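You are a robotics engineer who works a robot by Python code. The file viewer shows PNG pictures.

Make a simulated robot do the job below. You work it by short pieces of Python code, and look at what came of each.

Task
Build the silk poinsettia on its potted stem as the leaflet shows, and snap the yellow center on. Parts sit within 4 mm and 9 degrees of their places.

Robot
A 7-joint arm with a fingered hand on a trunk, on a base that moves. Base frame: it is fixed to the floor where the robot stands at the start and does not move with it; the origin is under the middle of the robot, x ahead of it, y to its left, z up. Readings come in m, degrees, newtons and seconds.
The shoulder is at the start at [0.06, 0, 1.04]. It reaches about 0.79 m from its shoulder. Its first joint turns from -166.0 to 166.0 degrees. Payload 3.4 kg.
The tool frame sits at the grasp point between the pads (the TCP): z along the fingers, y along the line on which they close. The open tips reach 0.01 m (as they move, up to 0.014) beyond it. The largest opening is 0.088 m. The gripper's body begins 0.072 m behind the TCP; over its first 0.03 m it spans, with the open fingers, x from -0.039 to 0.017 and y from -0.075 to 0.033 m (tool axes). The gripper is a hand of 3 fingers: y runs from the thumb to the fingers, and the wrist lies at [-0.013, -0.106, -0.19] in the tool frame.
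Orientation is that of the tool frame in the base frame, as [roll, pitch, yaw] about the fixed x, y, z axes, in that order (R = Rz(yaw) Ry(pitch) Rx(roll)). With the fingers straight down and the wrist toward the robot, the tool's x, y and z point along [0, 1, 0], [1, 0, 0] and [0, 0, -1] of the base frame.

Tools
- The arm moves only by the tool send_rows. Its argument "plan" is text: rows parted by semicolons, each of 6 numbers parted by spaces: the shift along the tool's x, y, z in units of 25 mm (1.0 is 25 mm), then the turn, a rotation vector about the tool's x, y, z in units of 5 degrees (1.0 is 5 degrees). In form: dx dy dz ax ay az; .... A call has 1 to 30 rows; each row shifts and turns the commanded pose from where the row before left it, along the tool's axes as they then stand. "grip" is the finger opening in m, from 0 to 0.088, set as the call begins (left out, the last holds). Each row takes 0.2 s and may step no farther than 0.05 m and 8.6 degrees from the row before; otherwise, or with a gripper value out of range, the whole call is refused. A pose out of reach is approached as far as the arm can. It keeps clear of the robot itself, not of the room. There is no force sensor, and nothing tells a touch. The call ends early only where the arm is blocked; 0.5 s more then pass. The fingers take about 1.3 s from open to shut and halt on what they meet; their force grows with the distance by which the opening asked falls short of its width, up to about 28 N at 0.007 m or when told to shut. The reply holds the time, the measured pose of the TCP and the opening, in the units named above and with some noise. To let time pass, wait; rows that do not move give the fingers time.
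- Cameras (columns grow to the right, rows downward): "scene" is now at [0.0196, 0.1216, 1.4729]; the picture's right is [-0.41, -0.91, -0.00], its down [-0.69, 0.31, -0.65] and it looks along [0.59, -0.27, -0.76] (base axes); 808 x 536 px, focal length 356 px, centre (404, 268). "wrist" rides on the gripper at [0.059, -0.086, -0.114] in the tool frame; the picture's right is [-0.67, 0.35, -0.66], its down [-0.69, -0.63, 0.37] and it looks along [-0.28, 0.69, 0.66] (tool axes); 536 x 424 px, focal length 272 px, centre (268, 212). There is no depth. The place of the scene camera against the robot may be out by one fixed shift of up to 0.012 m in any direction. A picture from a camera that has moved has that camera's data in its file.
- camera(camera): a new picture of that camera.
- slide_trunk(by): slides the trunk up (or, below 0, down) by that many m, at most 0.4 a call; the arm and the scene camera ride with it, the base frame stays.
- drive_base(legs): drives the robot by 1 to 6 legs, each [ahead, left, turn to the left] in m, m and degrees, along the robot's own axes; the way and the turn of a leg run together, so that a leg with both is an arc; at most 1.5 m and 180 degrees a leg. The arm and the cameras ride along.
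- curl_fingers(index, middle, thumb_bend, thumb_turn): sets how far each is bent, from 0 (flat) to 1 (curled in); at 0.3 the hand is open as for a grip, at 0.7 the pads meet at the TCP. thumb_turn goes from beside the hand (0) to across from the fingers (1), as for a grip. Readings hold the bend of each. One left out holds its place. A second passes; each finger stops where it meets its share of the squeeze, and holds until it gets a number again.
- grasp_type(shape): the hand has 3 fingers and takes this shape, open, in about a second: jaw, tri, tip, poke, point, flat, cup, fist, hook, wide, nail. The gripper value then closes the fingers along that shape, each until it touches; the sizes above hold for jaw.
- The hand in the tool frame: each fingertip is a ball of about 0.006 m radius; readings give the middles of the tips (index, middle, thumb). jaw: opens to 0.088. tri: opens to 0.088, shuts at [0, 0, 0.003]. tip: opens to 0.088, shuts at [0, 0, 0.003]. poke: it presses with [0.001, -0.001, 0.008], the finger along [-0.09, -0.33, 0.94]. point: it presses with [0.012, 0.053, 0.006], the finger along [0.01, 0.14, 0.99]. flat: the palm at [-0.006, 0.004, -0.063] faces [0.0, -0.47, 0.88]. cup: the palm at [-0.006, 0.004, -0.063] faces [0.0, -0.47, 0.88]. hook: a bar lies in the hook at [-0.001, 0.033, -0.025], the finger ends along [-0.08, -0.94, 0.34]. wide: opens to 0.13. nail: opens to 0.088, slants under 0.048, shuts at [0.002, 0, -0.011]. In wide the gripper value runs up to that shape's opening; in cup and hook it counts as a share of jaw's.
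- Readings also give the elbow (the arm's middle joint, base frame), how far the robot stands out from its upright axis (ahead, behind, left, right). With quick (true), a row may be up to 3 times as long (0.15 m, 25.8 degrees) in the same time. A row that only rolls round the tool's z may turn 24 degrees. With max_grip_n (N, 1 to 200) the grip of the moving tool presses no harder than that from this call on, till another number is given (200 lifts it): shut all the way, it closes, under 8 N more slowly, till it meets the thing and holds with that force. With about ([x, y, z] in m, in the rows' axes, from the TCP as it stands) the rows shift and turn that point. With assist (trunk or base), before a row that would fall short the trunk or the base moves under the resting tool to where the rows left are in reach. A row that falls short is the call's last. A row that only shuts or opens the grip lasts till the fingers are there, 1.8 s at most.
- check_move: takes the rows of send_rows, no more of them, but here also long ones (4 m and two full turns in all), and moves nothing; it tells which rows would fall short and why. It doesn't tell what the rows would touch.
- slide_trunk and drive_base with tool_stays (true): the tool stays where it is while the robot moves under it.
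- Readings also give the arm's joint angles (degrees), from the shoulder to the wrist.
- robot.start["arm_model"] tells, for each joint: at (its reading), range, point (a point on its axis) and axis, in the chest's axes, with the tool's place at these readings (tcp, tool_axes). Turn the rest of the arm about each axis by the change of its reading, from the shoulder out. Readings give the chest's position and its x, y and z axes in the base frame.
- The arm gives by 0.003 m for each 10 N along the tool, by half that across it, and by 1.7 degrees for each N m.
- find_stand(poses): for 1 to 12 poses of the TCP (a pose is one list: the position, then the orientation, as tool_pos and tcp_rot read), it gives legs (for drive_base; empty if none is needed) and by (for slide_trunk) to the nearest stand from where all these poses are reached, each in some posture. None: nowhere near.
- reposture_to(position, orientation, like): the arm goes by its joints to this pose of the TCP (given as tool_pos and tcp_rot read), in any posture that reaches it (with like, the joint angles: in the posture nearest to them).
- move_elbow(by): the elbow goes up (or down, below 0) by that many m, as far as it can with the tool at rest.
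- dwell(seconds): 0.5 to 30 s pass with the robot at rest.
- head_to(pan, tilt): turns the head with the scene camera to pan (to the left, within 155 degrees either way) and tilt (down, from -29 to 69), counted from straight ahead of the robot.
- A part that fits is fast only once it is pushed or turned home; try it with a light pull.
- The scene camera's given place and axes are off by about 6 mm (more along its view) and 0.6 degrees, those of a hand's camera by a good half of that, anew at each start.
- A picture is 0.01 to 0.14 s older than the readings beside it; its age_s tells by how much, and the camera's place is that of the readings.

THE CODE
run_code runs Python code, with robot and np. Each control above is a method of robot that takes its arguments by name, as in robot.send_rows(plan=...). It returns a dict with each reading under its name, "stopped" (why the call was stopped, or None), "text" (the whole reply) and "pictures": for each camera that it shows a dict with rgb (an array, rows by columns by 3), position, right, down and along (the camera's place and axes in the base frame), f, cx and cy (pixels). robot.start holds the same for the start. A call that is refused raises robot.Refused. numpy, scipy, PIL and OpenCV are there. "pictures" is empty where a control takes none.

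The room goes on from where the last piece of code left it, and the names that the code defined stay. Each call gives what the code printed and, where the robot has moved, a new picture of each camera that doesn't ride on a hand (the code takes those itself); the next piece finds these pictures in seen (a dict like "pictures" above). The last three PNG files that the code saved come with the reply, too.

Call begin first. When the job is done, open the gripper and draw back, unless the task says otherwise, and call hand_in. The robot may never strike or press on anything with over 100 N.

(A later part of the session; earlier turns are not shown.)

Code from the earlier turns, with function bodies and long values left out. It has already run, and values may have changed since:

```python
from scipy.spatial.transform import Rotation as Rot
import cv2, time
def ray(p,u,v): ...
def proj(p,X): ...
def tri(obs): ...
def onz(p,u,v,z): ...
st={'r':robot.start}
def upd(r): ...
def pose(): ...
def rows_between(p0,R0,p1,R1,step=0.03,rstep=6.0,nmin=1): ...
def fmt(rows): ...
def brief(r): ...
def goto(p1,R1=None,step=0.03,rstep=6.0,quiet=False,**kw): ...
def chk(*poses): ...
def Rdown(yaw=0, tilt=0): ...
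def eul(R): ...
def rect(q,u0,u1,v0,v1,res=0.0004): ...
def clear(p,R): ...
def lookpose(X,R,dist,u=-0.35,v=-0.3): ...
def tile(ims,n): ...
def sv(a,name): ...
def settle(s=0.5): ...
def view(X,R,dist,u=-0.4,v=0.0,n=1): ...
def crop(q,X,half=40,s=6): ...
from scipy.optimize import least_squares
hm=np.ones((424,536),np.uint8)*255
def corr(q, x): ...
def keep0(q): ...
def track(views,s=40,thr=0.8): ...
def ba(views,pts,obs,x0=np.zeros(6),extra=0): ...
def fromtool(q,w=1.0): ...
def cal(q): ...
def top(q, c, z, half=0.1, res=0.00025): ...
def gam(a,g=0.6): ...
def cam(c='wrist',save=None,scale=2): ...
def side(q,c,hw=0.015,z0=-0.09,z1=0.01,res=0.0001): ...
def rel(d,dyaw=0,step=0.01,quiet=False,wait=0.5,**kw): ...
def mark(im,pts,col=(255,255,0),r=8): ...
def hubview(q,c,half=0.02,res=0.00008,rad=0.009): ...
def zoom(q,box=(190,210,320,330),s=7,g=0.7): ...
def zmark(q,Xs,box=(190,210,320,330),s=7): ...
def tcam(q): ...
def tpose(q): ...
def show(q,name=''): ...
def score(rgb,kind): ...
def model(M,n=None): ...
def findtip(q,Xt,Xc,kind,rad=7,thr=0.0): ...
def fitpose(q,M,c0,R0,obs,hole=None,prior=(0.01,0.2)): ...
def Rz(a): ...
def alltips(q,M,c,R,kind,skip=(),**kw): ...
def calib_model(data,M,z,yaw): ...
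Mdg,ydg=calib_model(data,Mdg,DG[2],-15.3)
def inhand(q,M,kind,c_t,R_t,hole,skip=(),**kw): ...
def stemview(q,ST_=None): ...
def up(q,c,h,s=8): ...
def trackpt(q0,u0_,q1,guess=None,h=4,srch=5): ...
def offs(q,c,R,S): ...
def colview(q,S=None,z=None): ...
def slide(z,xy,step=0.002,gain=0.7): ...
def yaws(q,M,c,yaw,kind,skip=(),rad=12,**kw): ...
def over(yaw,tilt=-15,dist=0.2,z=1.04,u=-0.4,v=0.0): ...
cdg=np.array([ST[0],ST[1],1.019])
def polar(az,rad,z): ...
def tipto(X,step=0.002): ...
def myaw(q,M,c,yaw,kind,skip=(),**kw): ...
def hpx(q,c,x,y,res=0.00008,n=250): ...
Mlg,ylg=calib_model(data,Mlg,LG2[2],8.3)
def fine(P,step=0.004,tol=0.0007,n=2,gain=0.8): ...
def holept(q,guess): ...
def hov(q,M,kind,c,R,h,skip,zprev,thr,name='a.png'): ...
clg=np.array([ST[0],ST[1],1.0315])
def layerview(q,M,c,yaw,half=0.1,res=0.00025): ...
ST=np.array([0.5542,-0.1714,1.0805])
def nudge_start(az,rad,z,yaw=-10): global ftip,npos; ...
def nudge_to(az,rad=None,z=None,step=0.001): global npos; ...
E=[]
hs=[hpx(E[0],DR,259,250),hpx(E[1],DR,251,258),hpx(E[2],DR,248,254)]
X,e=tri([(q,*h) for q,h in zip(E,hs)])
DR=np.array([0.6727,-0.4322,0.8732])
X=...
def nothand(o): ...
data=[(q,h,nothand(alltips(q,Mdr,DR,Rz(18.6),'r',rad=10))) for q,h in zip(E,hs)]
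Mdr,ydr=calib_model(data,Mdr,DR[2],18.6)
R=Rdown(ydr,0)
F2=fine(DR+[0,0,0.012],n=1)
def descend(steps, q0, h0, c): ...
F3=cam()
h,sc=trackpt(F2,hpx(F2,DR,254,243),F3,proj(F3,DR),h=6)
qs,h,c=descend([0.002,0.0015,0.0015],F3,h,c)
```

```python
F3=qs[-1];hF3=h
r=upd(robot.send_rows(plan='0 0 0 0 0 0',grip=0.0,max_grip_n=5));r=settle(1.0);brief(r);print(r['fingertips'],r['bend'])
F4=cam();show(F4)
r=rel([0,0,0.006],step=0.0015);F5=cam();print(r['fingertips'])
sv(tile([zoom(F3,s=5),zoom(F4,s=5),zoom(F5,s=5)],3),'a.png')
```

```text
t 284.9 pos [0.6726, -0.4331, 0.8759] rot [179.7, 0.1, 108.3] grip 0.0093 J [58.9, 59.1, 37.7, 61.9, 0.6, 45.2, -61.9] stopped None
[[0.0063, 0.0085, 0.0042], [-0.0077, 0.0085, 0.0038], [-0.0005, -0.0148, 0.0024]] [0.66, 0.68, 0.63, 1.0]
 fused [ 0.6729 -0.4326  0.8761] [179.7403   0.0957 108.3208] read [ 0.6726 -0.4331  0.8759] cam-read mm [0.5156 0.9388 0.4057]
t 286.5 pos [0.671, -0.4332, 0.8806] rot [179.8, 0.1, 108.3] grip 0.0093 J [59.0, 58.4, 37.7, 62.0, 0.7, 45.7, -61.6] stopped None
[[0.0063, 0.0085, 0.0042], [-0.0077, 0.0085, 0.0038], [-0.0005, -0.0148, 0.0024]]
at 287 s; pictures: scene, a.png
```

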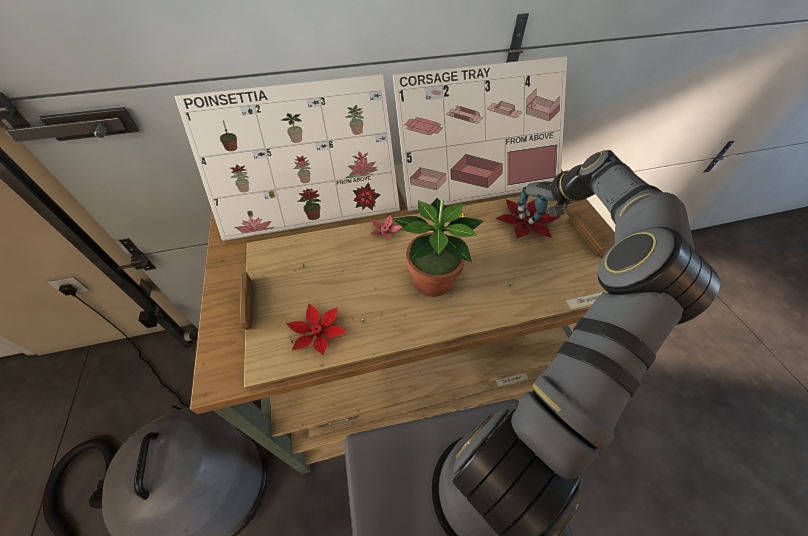

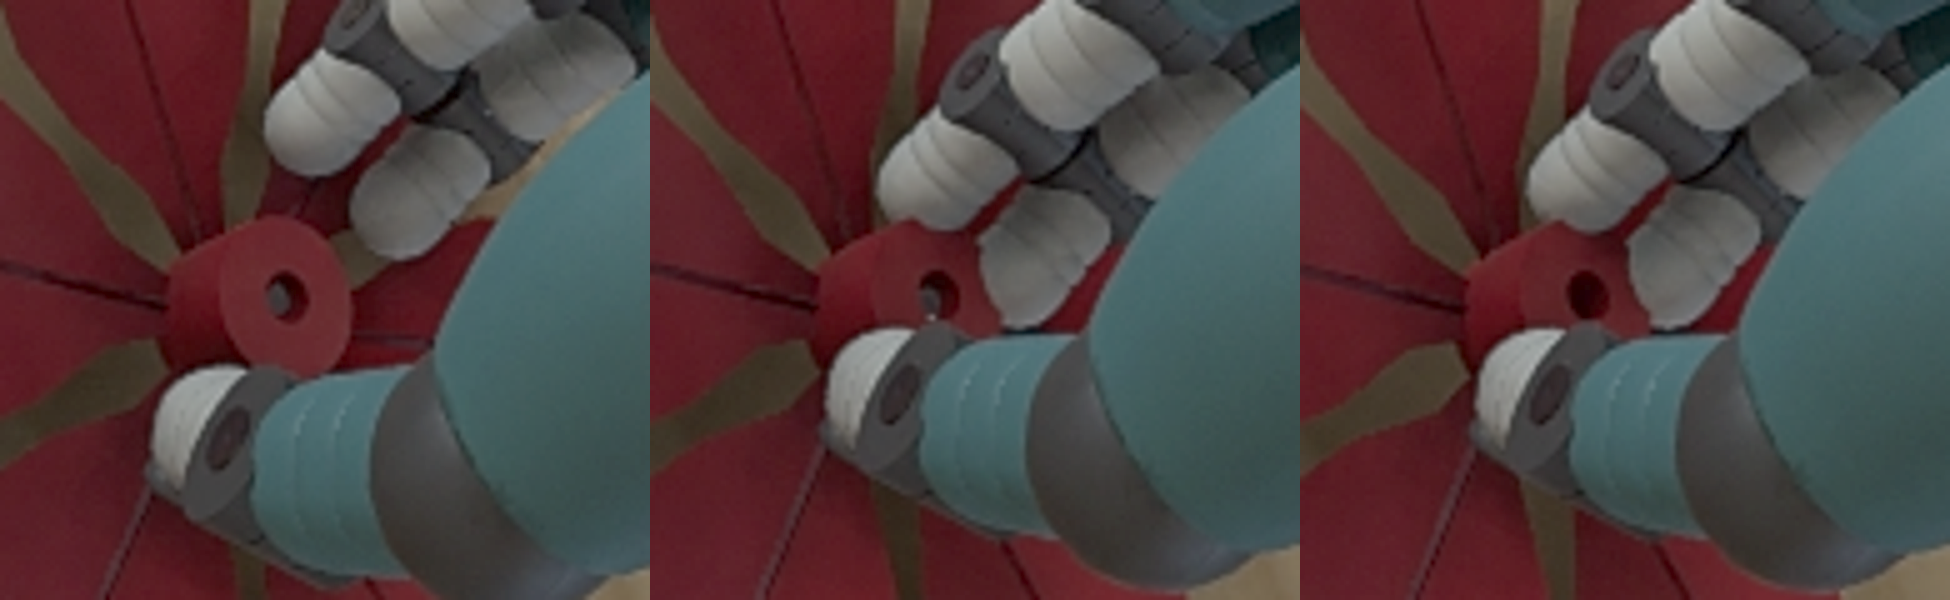

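```python
rel([0,0,0.015],step=0.003,quiet=True,wait=0)
rel([0,0,0.03],step=0.01,quiet=True);F6=cam()
p,R_=tpose(F3)
def inhand(q,M,kind,c_t,R_t,hole,skip=(),zfix=None,**kw):
    t=tcam(q);o=alltips(t,M,c_t,R_t,kind,skip,**kw)
    o={k:u for k,u in o.items() if hm[int(u[1]),int(u[0])]>0}
    Pm=model(M)
    def f(x):
        R=Rot.from_rotvec(x[3:]).as_matrix()@R_t;c=c_t+x[:3]
        e=[proj(t,c+R@Pm[k])-uv for k,uv in o.items()]
        if hole is not None:e.append(3*(proj(t,c)-hole))
        return np.r_[np.ravel(e),x[:3]*50,x[3:]*2.5,0 if zfix is None else (c[2]-zfix)/0.0004]
    s=least_squares(f,np.zeros(6),loss='soft_l1',x_scale=[.001]*3+[.01]*3);c=c_t+s.x[:3];R=Rot.from_rotvec(s.x[3:]).as_matrix()@R_t
    ax=R[:,2];print('hub top (tool) mm',c*1000,'tilt',np.degrees(ax[:2]),'bottom',(c-0.013*ax)*1000,'tips',list(o),'res',np.round(s.fun[:-7],1))
    return c,R,o
c3,R3,o=inhand(F3,Mdr,'r',R_.T@(DR-p),R_.T@Rz(ydr),hF3)
hF,sc=trackpt(F3,hF3-[0,0.5],F6,h=5,srch=4);hF=np.array([247.5,268.9]) if sc<0.6 else hF+[0,0.5];print(hF,sc)
cF,RF,o=inhand(F6,Mdr,'r',c3,R3,hF)
print(np.array(eul(tpose(F6)[1]@RF)))
sv(mark(zoom(F6,(40,120,340,424),3),[(np.array(u)-[40,120])*3 for u in list(o.values())+[hF]],r=5),'b.png')
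goto([0.62,-0.38,1.0],Rdown(10,0),step=0.02,quiet=True)
goto([0.57,-0.355,1.13],Rdown(0,0),step=0.02,quiet=True)
R=Rdown(-7.5,0)
goto([ST[0],ST[1],1.13],R,step=0.02,rstep=4,quiet=True);settle()
G1=fine(ST+[0,0,0.022]-R@(cF-0.013*RF[:,2]),step=0.005,n=1)
def hov(q,M,kind,c,R,h,zprev,zfix=None,skip=(),thr=0.0,name='a.png',ref=None):
    if ref is not None:
        h,sc=trackpt(ref[0],ref[1]-[0,1],q,h-[0,1],h=4,srch=4);h=h+[0,1];print('hole',h,sc)
    c,R,o=inhand(q,M,kind,c,R,h,skip=skip,thr=thr,zfix=zfix);d=offs(q,c,R,ST)
    im,rt=stemview(q);print('rt',rt)
    z=mark(zoom(q,(90,140,340,424),3),[(np.array(u)-[90,140])*3 for u in list(o.values())+[h]],r=5)
    out=np.zeros((1000,1650,3),np.uint8);out[:,:400]=im[:1000,:400];out[:500,400:900]=hubview(q,np.array([ST[0],ST[1],zprev]))[:500,:500]
    out[500:950,400:900]=mark(zoom(q,(225,250,275,295),10,0.55),[(h-[225,250])*10]);out[:852,900:]=z;sv(out,name)
    return c,R,h
ref=(F6,hF)
cG,RG,hG=hov(G1,Mdr,'r',cF,RF,hF,1.0315,zfix=0.0028,ref=ref)
```

```text
hub top (tool) mm [0.6007 0.0343 3.3247] tilt [ 0.6736 -0.7405] bottom [ 0.4478  0.2023 16.3227] tips [1, 2, 4] res [-0.2  0.1 -0.1 -0.  -0.2  0.   0.1 -0. ]
[246.3292 270.4753] 0.6728942
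hub top (tool) mm [ 0.0495 -0.2944  4.2579] tilt [-4.1541  6.7963] bottom [ 0.9921 -1.8364 17.1316] tips [1, 2, 4] res [-0.8  0.5 -0.9 -1.3 -1.1 -5.8  1.4  0.7]
[ 4.581   6.2903 22.5514]
 fused [ 0.5565 -0.1726  1.119 ] [-179.5718   -0.2738   82.5342] read [ 0.5566 -0.1723  1.1187] cam-read mm [-0.1906 -0.6077  0.6579]
hole [246.4542 268.4753] 0.9763922
hub top (tool) mm [ 1.4987 -0.3122  2.9002] tilt [-3.8523  6.2985] bottom [ 2.3728 -1.7412 15.7918] tips [1, 4] res [ 0.  -0.4  0.2  0.1 -0.   0. ]
bottom [ 0.555  -0.1699  1.1033] stem-bottom mm [ -0.7793  -1.4651 -22.7621] part rpy [ 4.2136  6.7027 -6.7281]
rt [-0.683  -0.7304  0.    ]
at 299 s; pictures: scene, b.png, a.png
```

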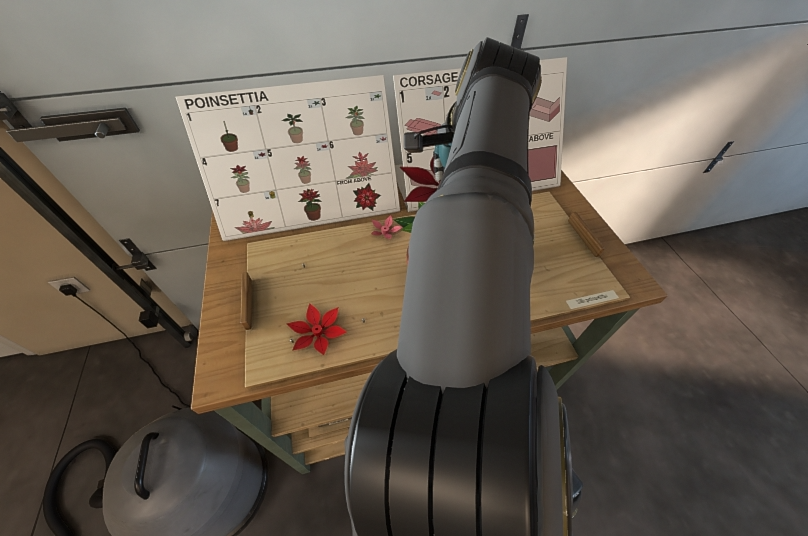

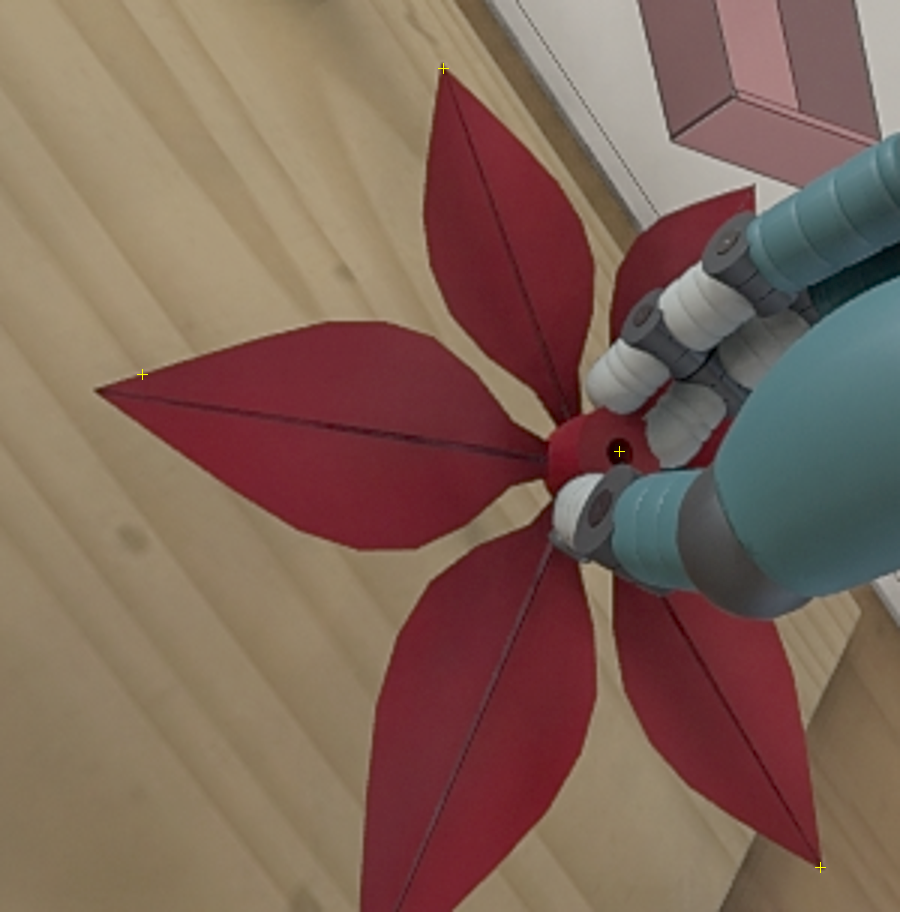

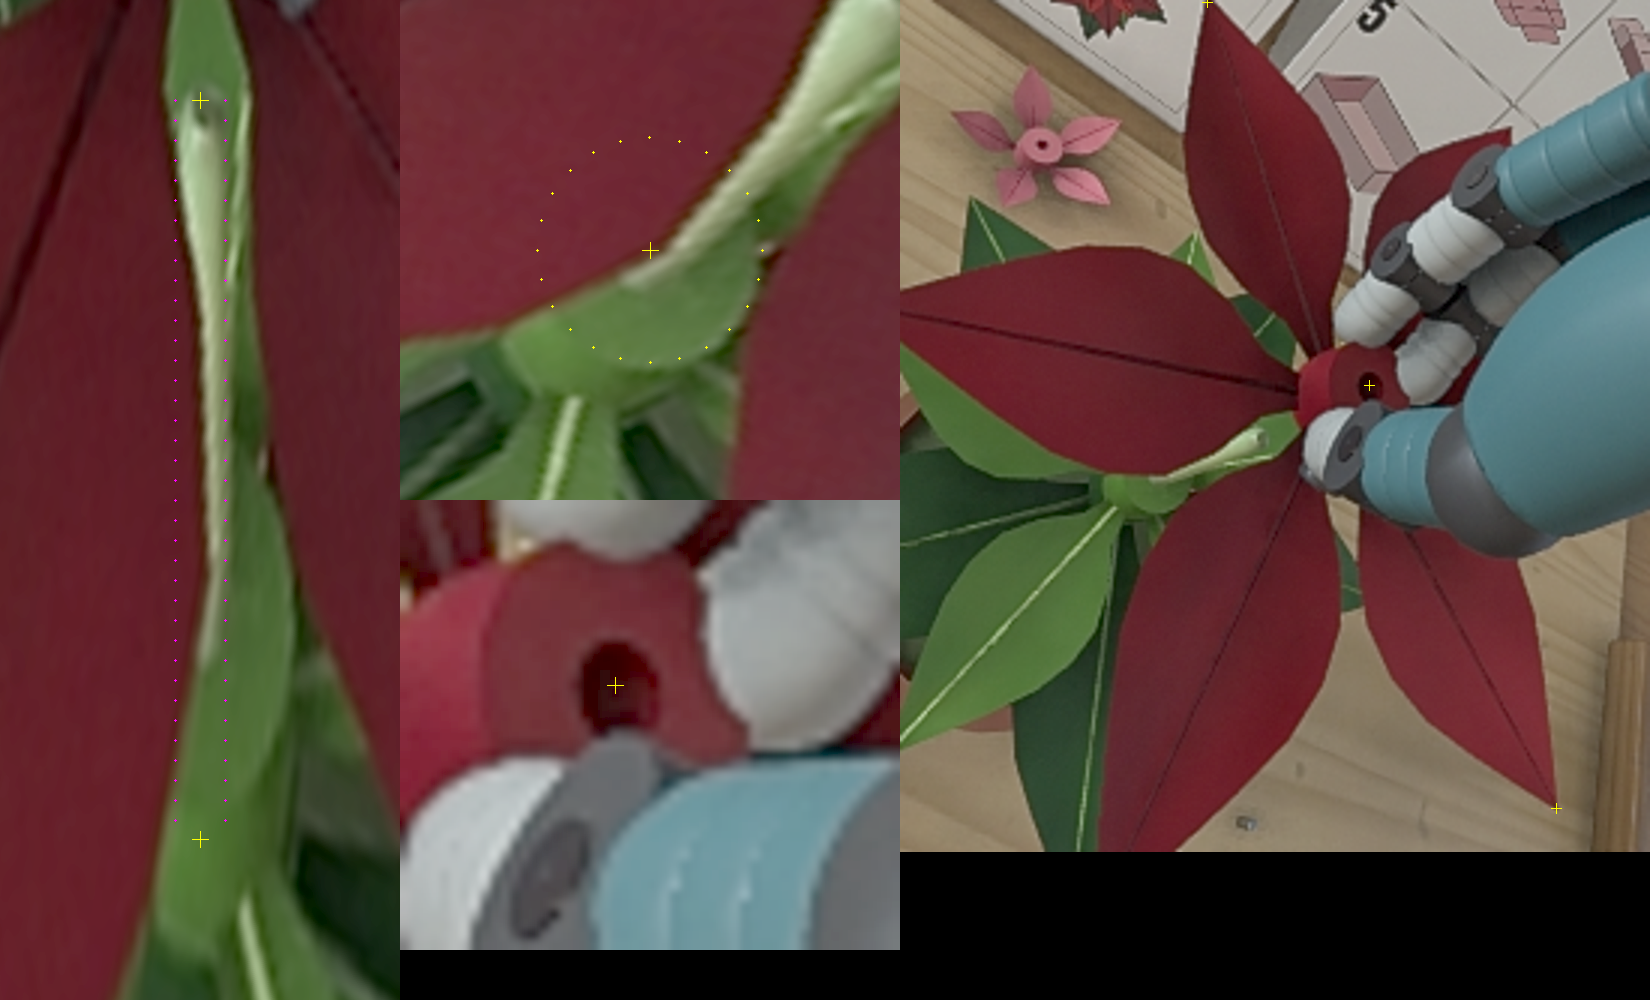

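```python
hm2=hm.copy()
cv2.fillPoly(hm,[np.array([[270,170],[300,165],[300,186],[280,190]])],255)
for q,h in ((F6,hF),(G1,hG+[0.4,0.3])):
    c,R_,o=inhand(q,Mdr,'r',cG,RG,h,rad=16)
    c,R_,o=inhand(q,Mdr,'r',c,R_,h,rad=7);print(o)
cG,RG=c,R_;hG=hG+[0.4,0.3];ref=(G1,hG)
d=offs(G1,cG,RG,ST)
sv(mark(zoom(G1,(0,100,400,424),3),[(np.array(u)-[0,100])*3 for u in list(o.values())+[hG]],r=5),'b.png')
print(st['r']['fingertips'])
```

```text
hub top (tool) mm [ 0.837  -0.8353  3.223 ] tilt [ 1.8942 -1.6577] bottom [ 0.4072 -0.4591 16.2105] tips [0, 1, 2, 4] res [ -0.4   1.9   1.2   0.8 -12.8   0.7  -0.7   0.    0.6  -1. ]
hub top (tool) mm [ 1.0174 -1.4684  2.7583] tilt [ 2.2712 -3.0586] bottom [ 0.502  -0.7744 15.7296] tips [0, 1, 2, 4] res [ 0.2 -0.5 -0.8  0.1  0.1 -0.8 -0.  -0.4  0.1  0.5]
{0: array([290.1679, 182.9211]), 1: array([187.4471, 142.7957]), 2: array([ 72.427 , 250.3904]), 4: array([313.3414, 409.1795])}
hub top (tool) mm [ 1.4432 -0.6948  2.373 ] tilt [ 0.395  -2.9997] bottom [ 1.3536 -0.0142 15.3548] tips [0, 2, 4] res [ 0.1 -0.2 -0.  -0.3  0.2 -0.3 -0.1  0.3]
hub top (tool) mm [ 1.2708 -0.4803  2.7595] tilt [ 1.0745 -3.4981] bottom [ 1.027   0.3134 15.733 ] tips [0, 1, 2, 4] res [ 0.5  0.  -0.9 -0.6  0.5 -0.4  0.3 -0.3 -0.2  0.5]
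{0: array([292.6065, 183.0904]), 1: array([192.7883, 140.5182]), 2: array([ 75.5004, 241.5796]), 4: array([308.4612, 409.2641])}
bottom [ 0.5568 -0.1715  1.1033] stem-bottom mm [ -2.6421   0.1364 -22.7992] part rpy [-0.8543 -3.0581 -6.4702]
[[0.0085, 0.0083, 0.0045], [-0.0069, 0.008, 0.003], [0.0, -0.0146, 0.0032]]
at 299 s; pictures: b.png
```

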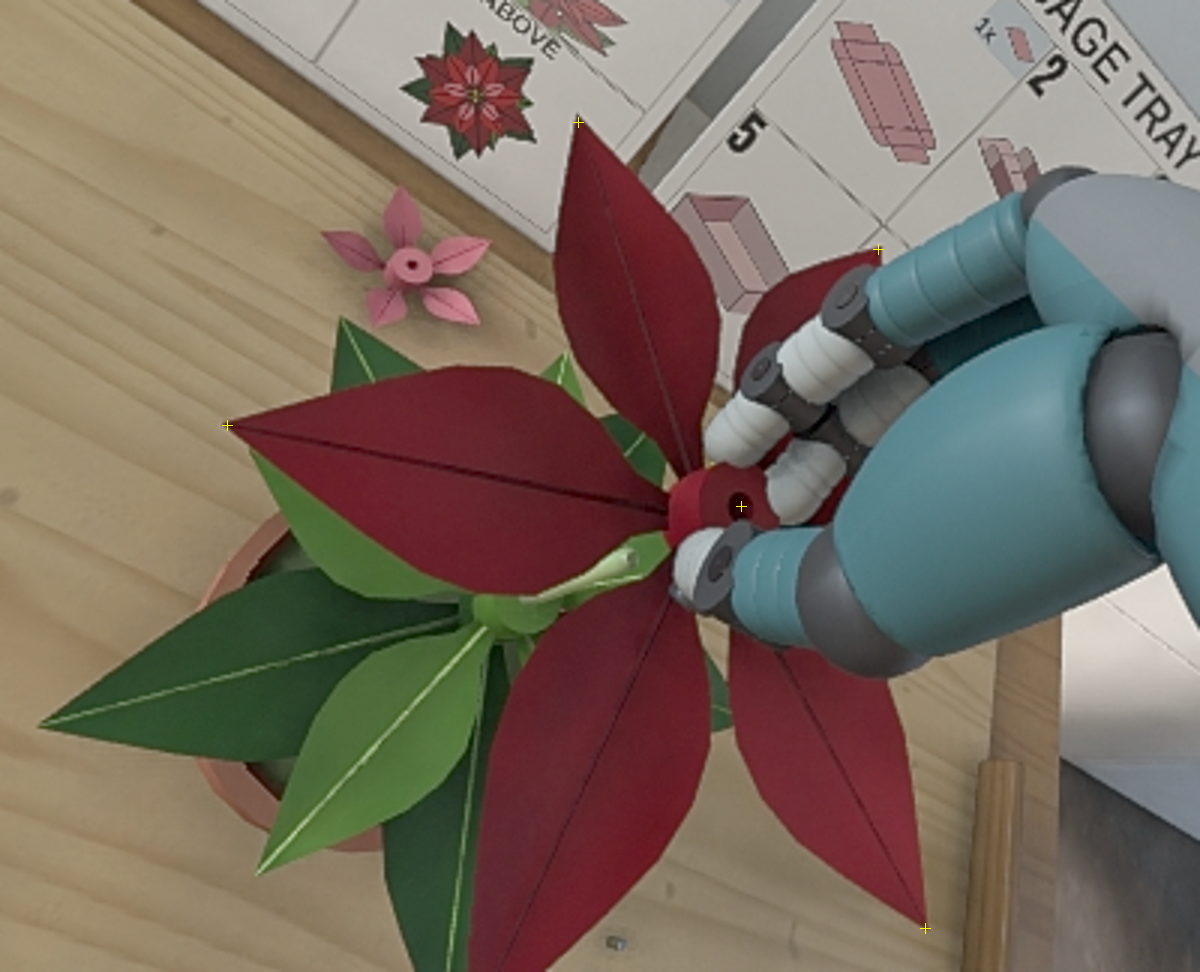

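```python
def adjust(q,d,dR,about,step=0.003):
    p,Rt=tpose(q);A=p+Rt@about;R1=dR@Rt;p1=A+np.array(d)-R1@about
    r=upd(robot.send_rows(plan=fmt(rows_between(p,Rt,p1,R1,step,1.5))))
    if r['stopped']:print(r['text'])
    settle();q=cam();show(q);return q
def level(q,Rh,gain=0.9):
    ax=(tpose(q)[1]@Rh)[:,2];return Rot.from_rotvec(gain*np.cross(ax,[0,0,1.])).as_matrix()
G2=adjust(G1,[-0.0031,0.0005,-0.002],level(G1,RG),cG-0.013*RG[:,2])
cG,RG,hG=hov(G2,Mdr,'r',cG,RG,hG,1.0315,zfix=0.0028,ref=ref)
```

```text
fused [ 0.5544 -0.1728  1.1164] [-177.1532   -1.       82.5548] read [ 0.5548 -0.1726  1.1164] cam-read mm [-0.7565 -0.4921 -0.0515]
hole [246.8542 268.7753] 0.9938159
hub top (tool) mm [ 1.3644 -0.5574  2.6717] tilt [ 0.7673 -3.5343] bottom [ 1.1903  0.2445 15.6458] tips [0, 2, 4] res [ 0.1 -0.4  0.5 -0.2  0.3 -0.3 -0.5  0.4]
bottom [ 0.5541 -0.1713  1.1008] stem-bottom mm [  0.117   -0.0737 -20.2587] part rpy [ 0.2194 -0.6943 -6.3498]
rt [-0.6827 -0.7307  0.    ]
at 300 s; pictures: scene, a.png
```

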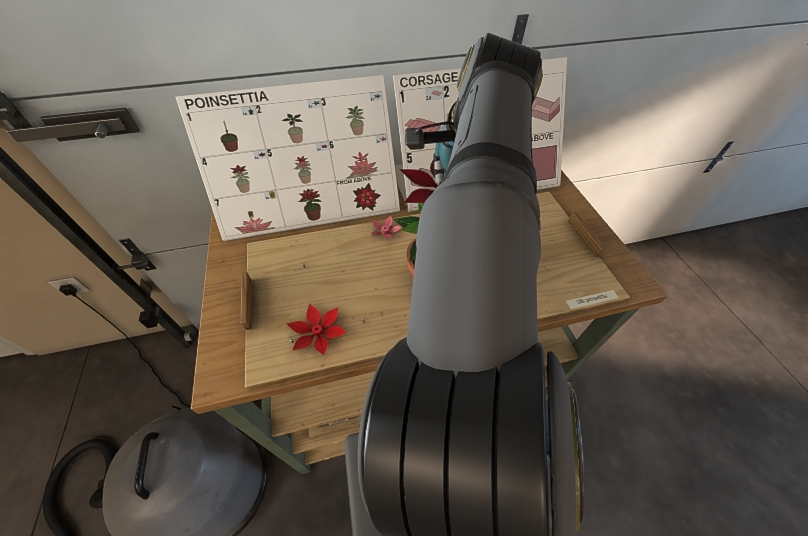

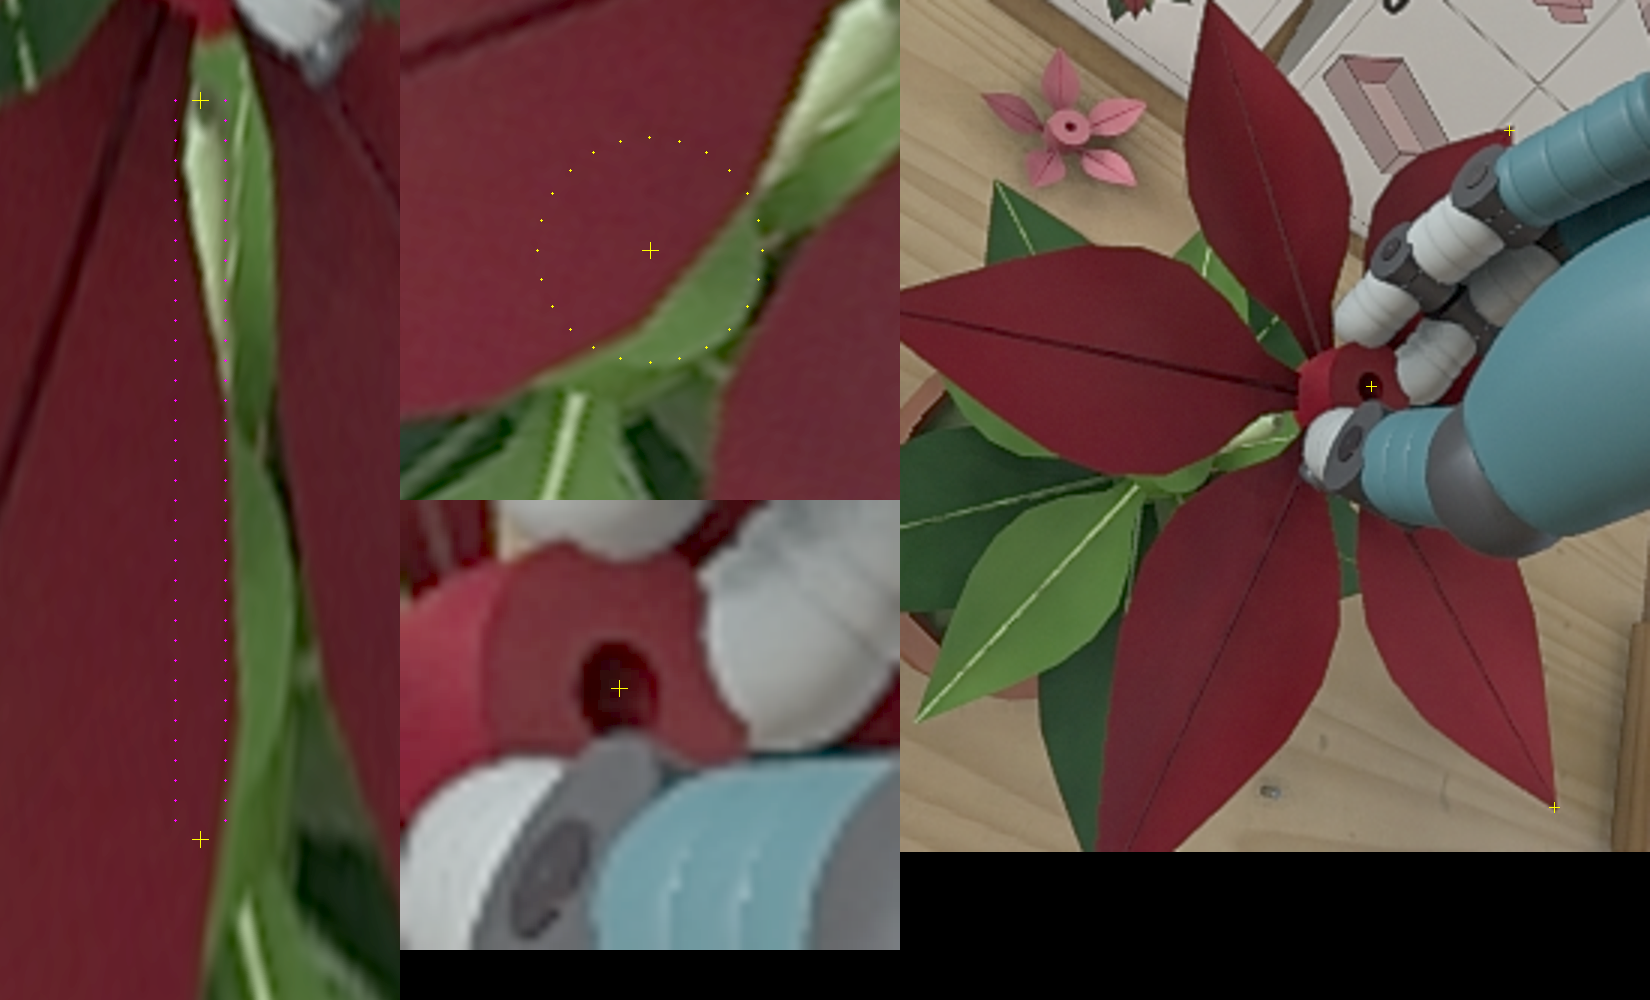

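```python
rel([-0.0005,0.0004,-0.016],step=0.003,quiet=True,wait=0)
rel([0,0,-0.0095],step=0.001,quiet=True);G3=cam();show(G3)
cG3,RG3,hG3=hov(G3,Mdr,'r',cG,RG,hG,1.0315,zfix=0.0028,ref=ref);print(st['r']['fingertips'])
```

```text
fused [ 0.5534 -0.1723  1.0922] [-177.2694   -0.9895   82.5158] read [ 0.5532 -0.1717  1.0925] cam-read mm [ 0.3141 -1.1697 -0.5485]
hole [247.3542 268.5253] 0.9257143
hub top (tool) mm [ 1.0866 -0.211   2.6909] tilt [ 1.7425 -4.0709] bottom [ 0.6913  0.7126 15.652 ] tips [0, 1, 2, 4] res [ 0.7  0.  -0.8  0.   0.3 -0.7  0.2 -0.9 -0.2  0.6]
bottom [ 0.5534 -0.1713  1.0766] stem-bottom mm [ 0.7512 -0.0731  3.9282] part rpy [-0.7265 -1.3598 -8.6283]
rt [-0.6798 -0.7334  0.    ]
[[0.0068, 0.0091, 0.0032], [-0.0069, 0.008, 0.003], [-0.0002, -0.0146, 0.0033]]
at 305 s; pictures: scene, a.png
```

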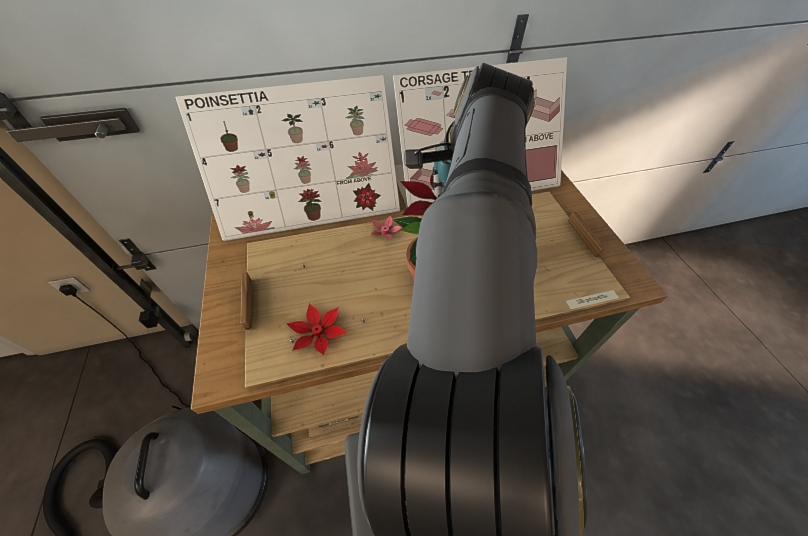

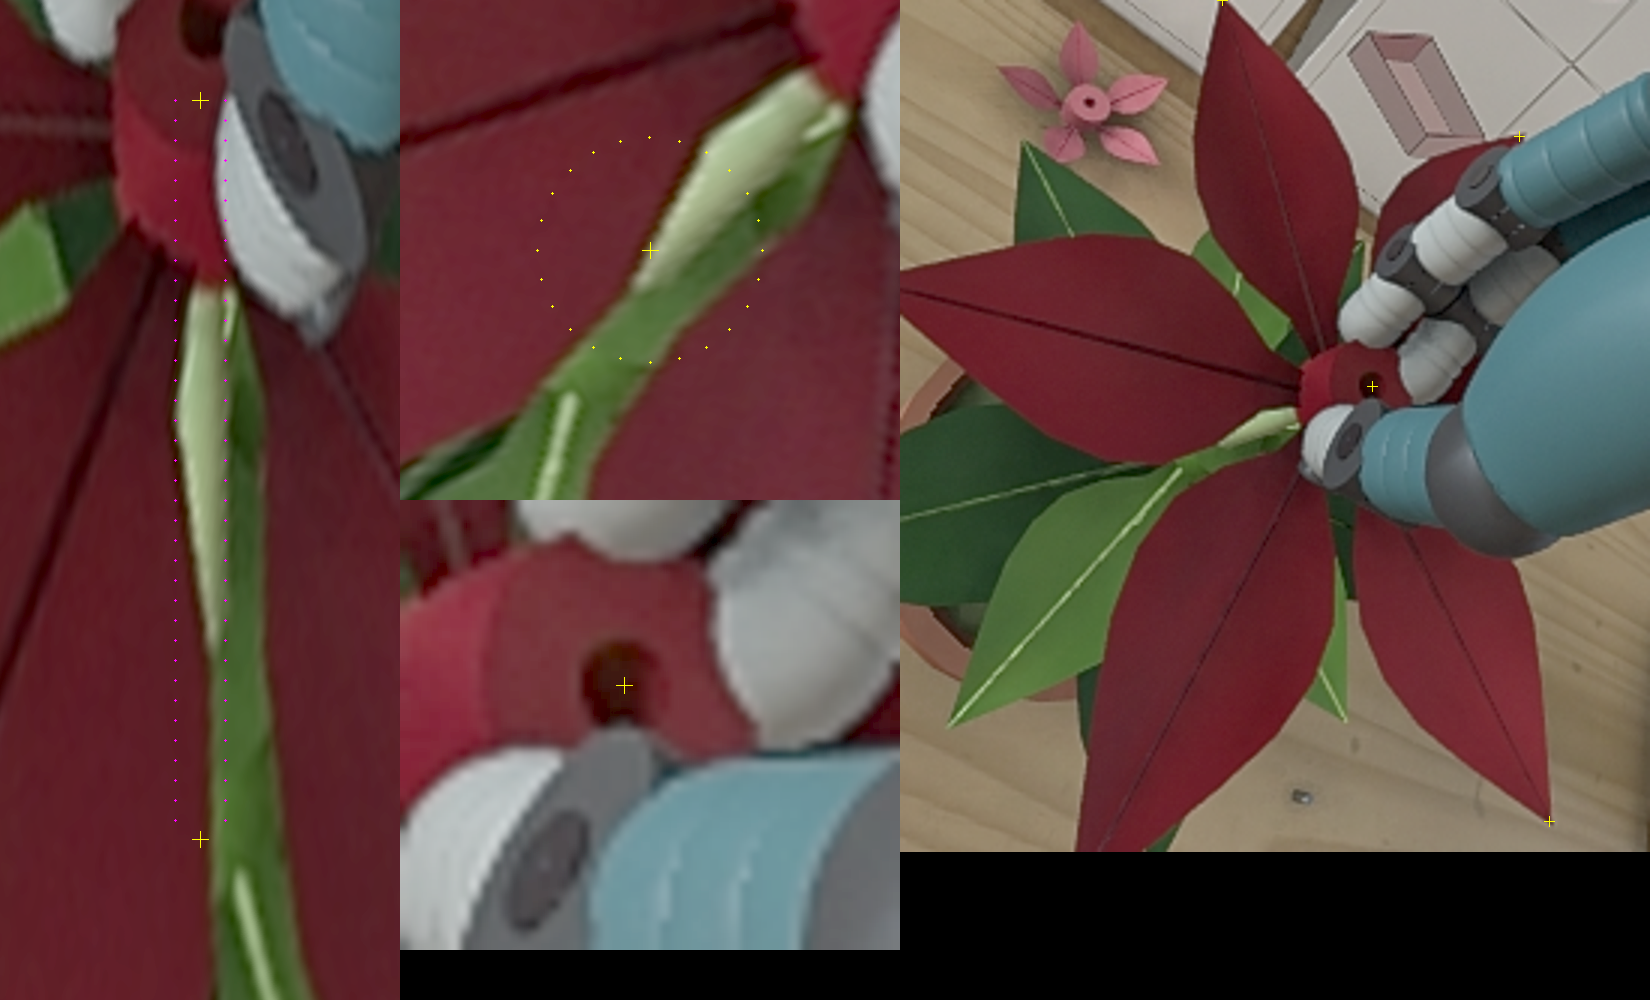

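```python
rel([0,0,-0.005],step=0.001,quiet=True);G4=cam();show(G4)
c,R_,o=inhand(G4,Mdr,'r',cG3,RG3,hG3,zfix=0.0028);offs(G4,c,R_,ST)
ims=[zoom(G4,(140,190,340,360),4)]
if tpose(G4)[0][2]<1.0895 and np.degrees(np.arccos(R_[:,2]@RG3[:,2]))<3:
    rel([0,0,-0.010],step=0.001,quiet=True);G5=cam();show(G5);ims.append(zoom(G5,(140,190,340,360),4))
sv(tile(ims,2),'a.png')
```

```text
fused [ 0.5522 -0.1719  1.0868] [-177.1813   -1.0157   82.5261] read [ 0.5525 -0.1714  1.0863] cam-read mm [-0.6014 -1.0151  0.9944]
hub top (tool) mm [ 1.0877 -0.1174  2.7748] tilt [ 1.1166 -4.7111] bottom [ 0.8343  0.9515 15.7283] tips [0, 1, 2, 4] res [ 0.4  0.  -0.8 -0.6  0.7 -0.2  0.3 -0.1 -0.3  0.3]
bottom [ 0.5525 -0.1708  1.0711] stem-bottom mm [ 1.6805 -0.5735  9.4416] part rpy [-0.0713 -1.8997 -8.3872]
 fused [ 0.5512 -0.1713  1.0763] [-177.1901   -1.0301   82.5468] read [ 0.5512 -0.1715  1.0761] cam-read mm [-0.0095  0.49    0.4894]
at 310 s; pictures: scene, a.png
```

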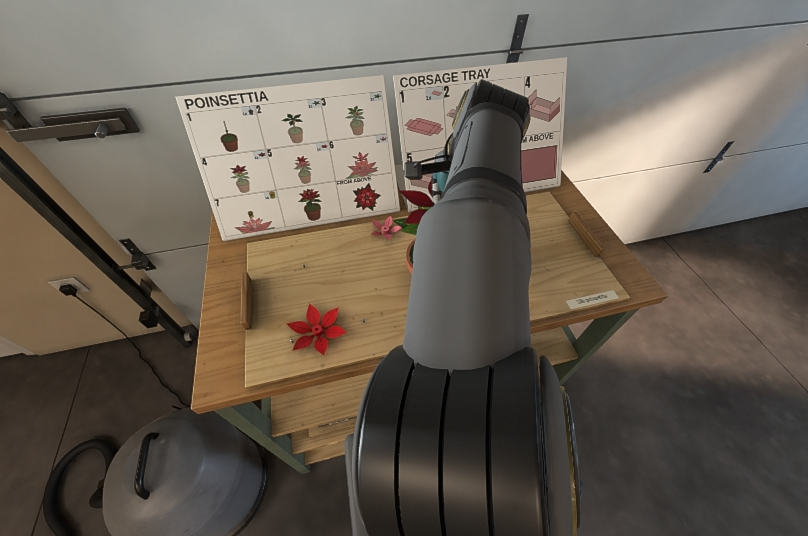

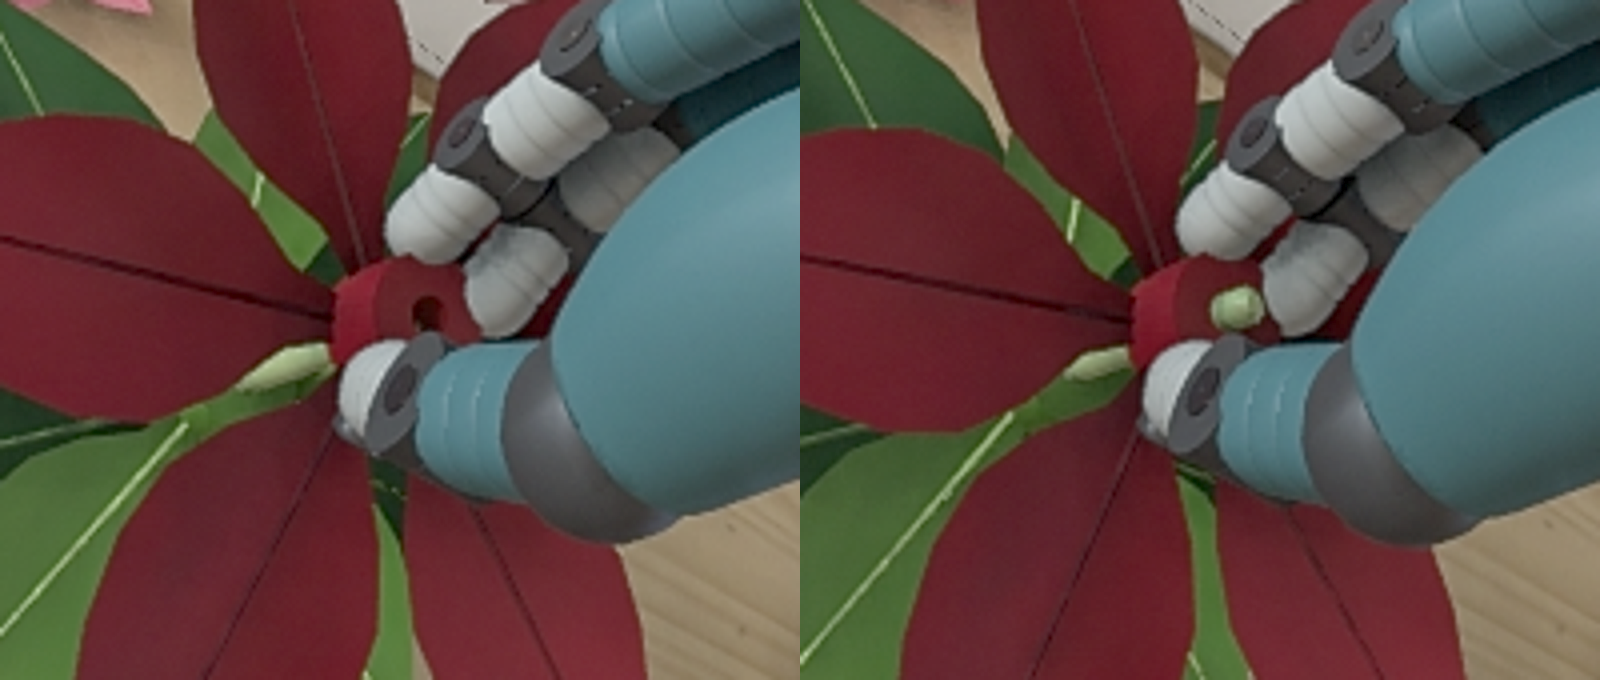

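```python
rel([0.0014,-0.0004,-0.026],step=0.002,quiet=True);G6=cam(save='b.png');show(G6)
cdr=np.array([ST[0],ST[1],tpose(G6)[0][2]-0.0028])
myaw(G6,Mdr,cdr,52,'r');myaw(G6,Mdg,cdg,-13,'g',thr=0.01);myaw(G6,Mlg,clg,19,'g',thr=0.02)
print(st['r']['fingertips'])
sv(zoom(G6,(170,200,320,340),6),'a.png')
```

```text
fused [ 0.553  -0.1713  1.0502] [-177.1798   -1.0194   82.5327] read [ 0.5537 -0.1707  1.0505] cam-read mm [-1.3903 -1.1828 -0.6174]
yaws [53.9 53.2 50.7 53.2]
yaws [ -9.7 -11.3  -8.2]
yaws [22.2 22.2 19.5]
[[0.0076, 0.0088, 0.0032], [-0.0067, 0.0078, 0.0035], [-0.0001, -0.0148, 0.0017]]
at 313 s; pictures: scene, b.png, a.png
```

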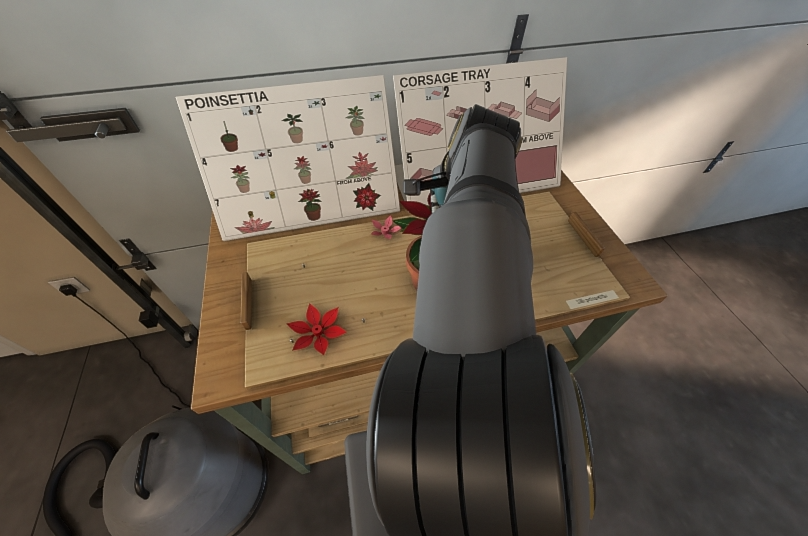

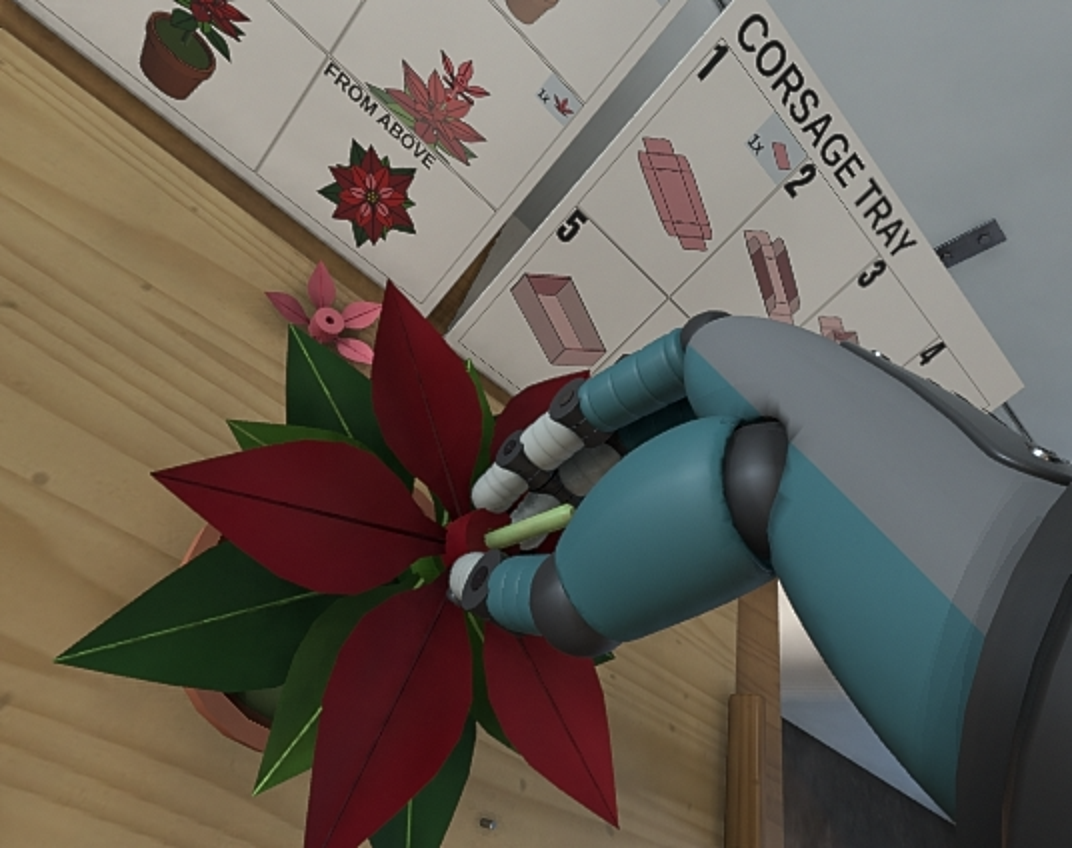

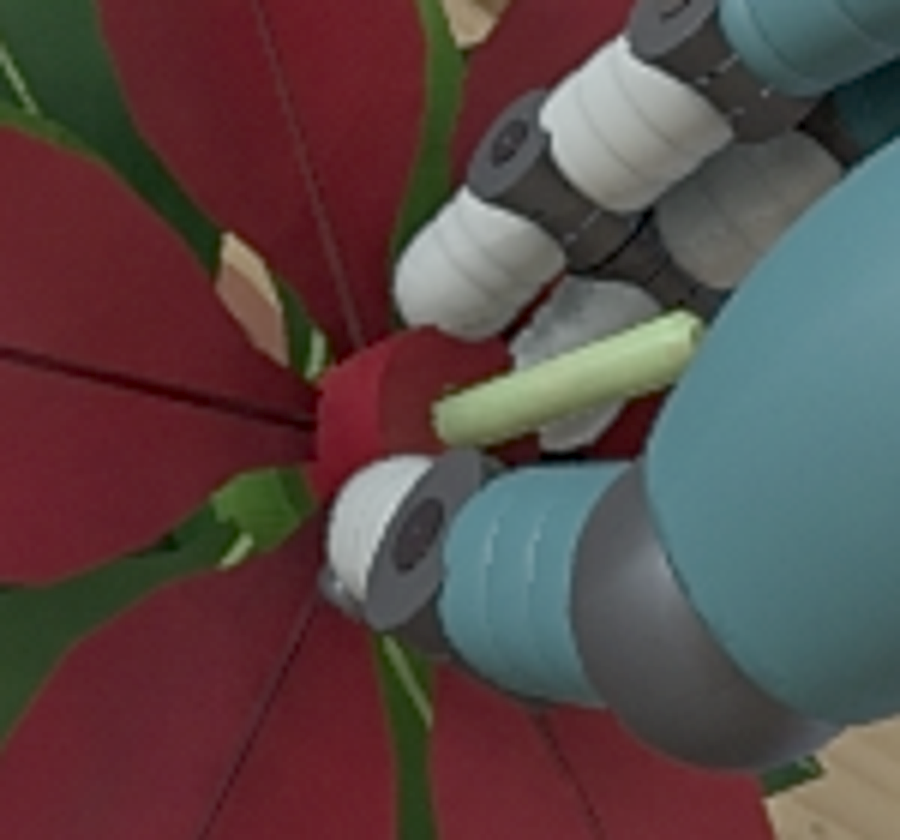

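```python
rel([0,0,-0.003],step=0.001,quiet=True);G7=cam();show(G7)
cdr=np.array([ST[0],ST[1],1.0445])
myaw(G7,Mdr,cdr,53,'r')
r=upd(robot.send_rows(plan='0 0 0 0 0 0',grip=0.0,max_grip_n=1));r=settle(1.0);print(r['bend'],r['fingertips']);y=myaw(cam(),Mdr,cdr,53,'r')
b=np.array(r['bend'][:3])
for k in range(1,6):
    bb=b-0.01*k
    r=upd(robot.curl_fingers(index=float(bb[0]),middle=float(bb[1]),thumb_bend=float(bb[2])));print(r['bend'],r['fingertips']);q=cam();y=myaw(q,Mdr,cdr,y or 53,'r')
sv(tile([zoom(G7,(100,150,340,400),3),zoom(q,(100,150,340,400),3)],2),'a.png')
```

```text
fused [ 0.5534 -0.1717  1.0484] [-177.2216   -1.0052   82.5818] read [ 0.553  -0.1716  1.0484] cam-read mm [ 0.7869 -0.2439 -0.0739]
yaws [52.6 52.7 51.3 52.2]
[0.66, 0.68, 0.62, 1.0] [[0.0082, 0.0102, 0.0031], [-0.0077, 0.0081, 0.0032], [0.0003, -0.0158, 0.0027]]
yaws [53.6 53.7 51.7 53.1]
[0.65, 0.67, 0.61, 1.0] [[0.0082, 0.0102, 0.0031], [-0.0072, 0.0075, 0.0037], [-0.0011, -0.0165, 0.0033]]
yaws [55.8 55.5 53.2 54.4]
[0.64, 0.66, 0.61, 1.0] [[0.0075, 0.0125, 0.0039], [-0.0068, 0.0086, 0.0044], [-0.0009, -0.0175, 0.0029]]
yaws [59.2 57.7 56.7 58.2]
[0.62, 0.65, 0.6, 1.0] [[0.0089, 0.0139, 0.0049], [-0.0065, 0.011, 0.0043], [-0.0011, -0.0192, 0.0024]]
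yaws [58.1 57.3 56.6 58.1]
[0.62, 0.63, 0.6, 1.0] [[0.0089, 0.0139, 0.0049], [-0.0072, 0.0126, 0.0043], [-0.0007, -0.0209, 0.0028]]
yaws [58.1 57.2 56.5 58.1]
[0.61, 0.63, 0.59, 1.0] [[0.0089, 0.0139, 0.0049], [-0.0065, 0.0145, 0.0034], [-0.0007, -0.022, 0.0031]]
yaws [58.  57.1 56.6 58.2]
at 322 s; pictures: scene, a.png
```

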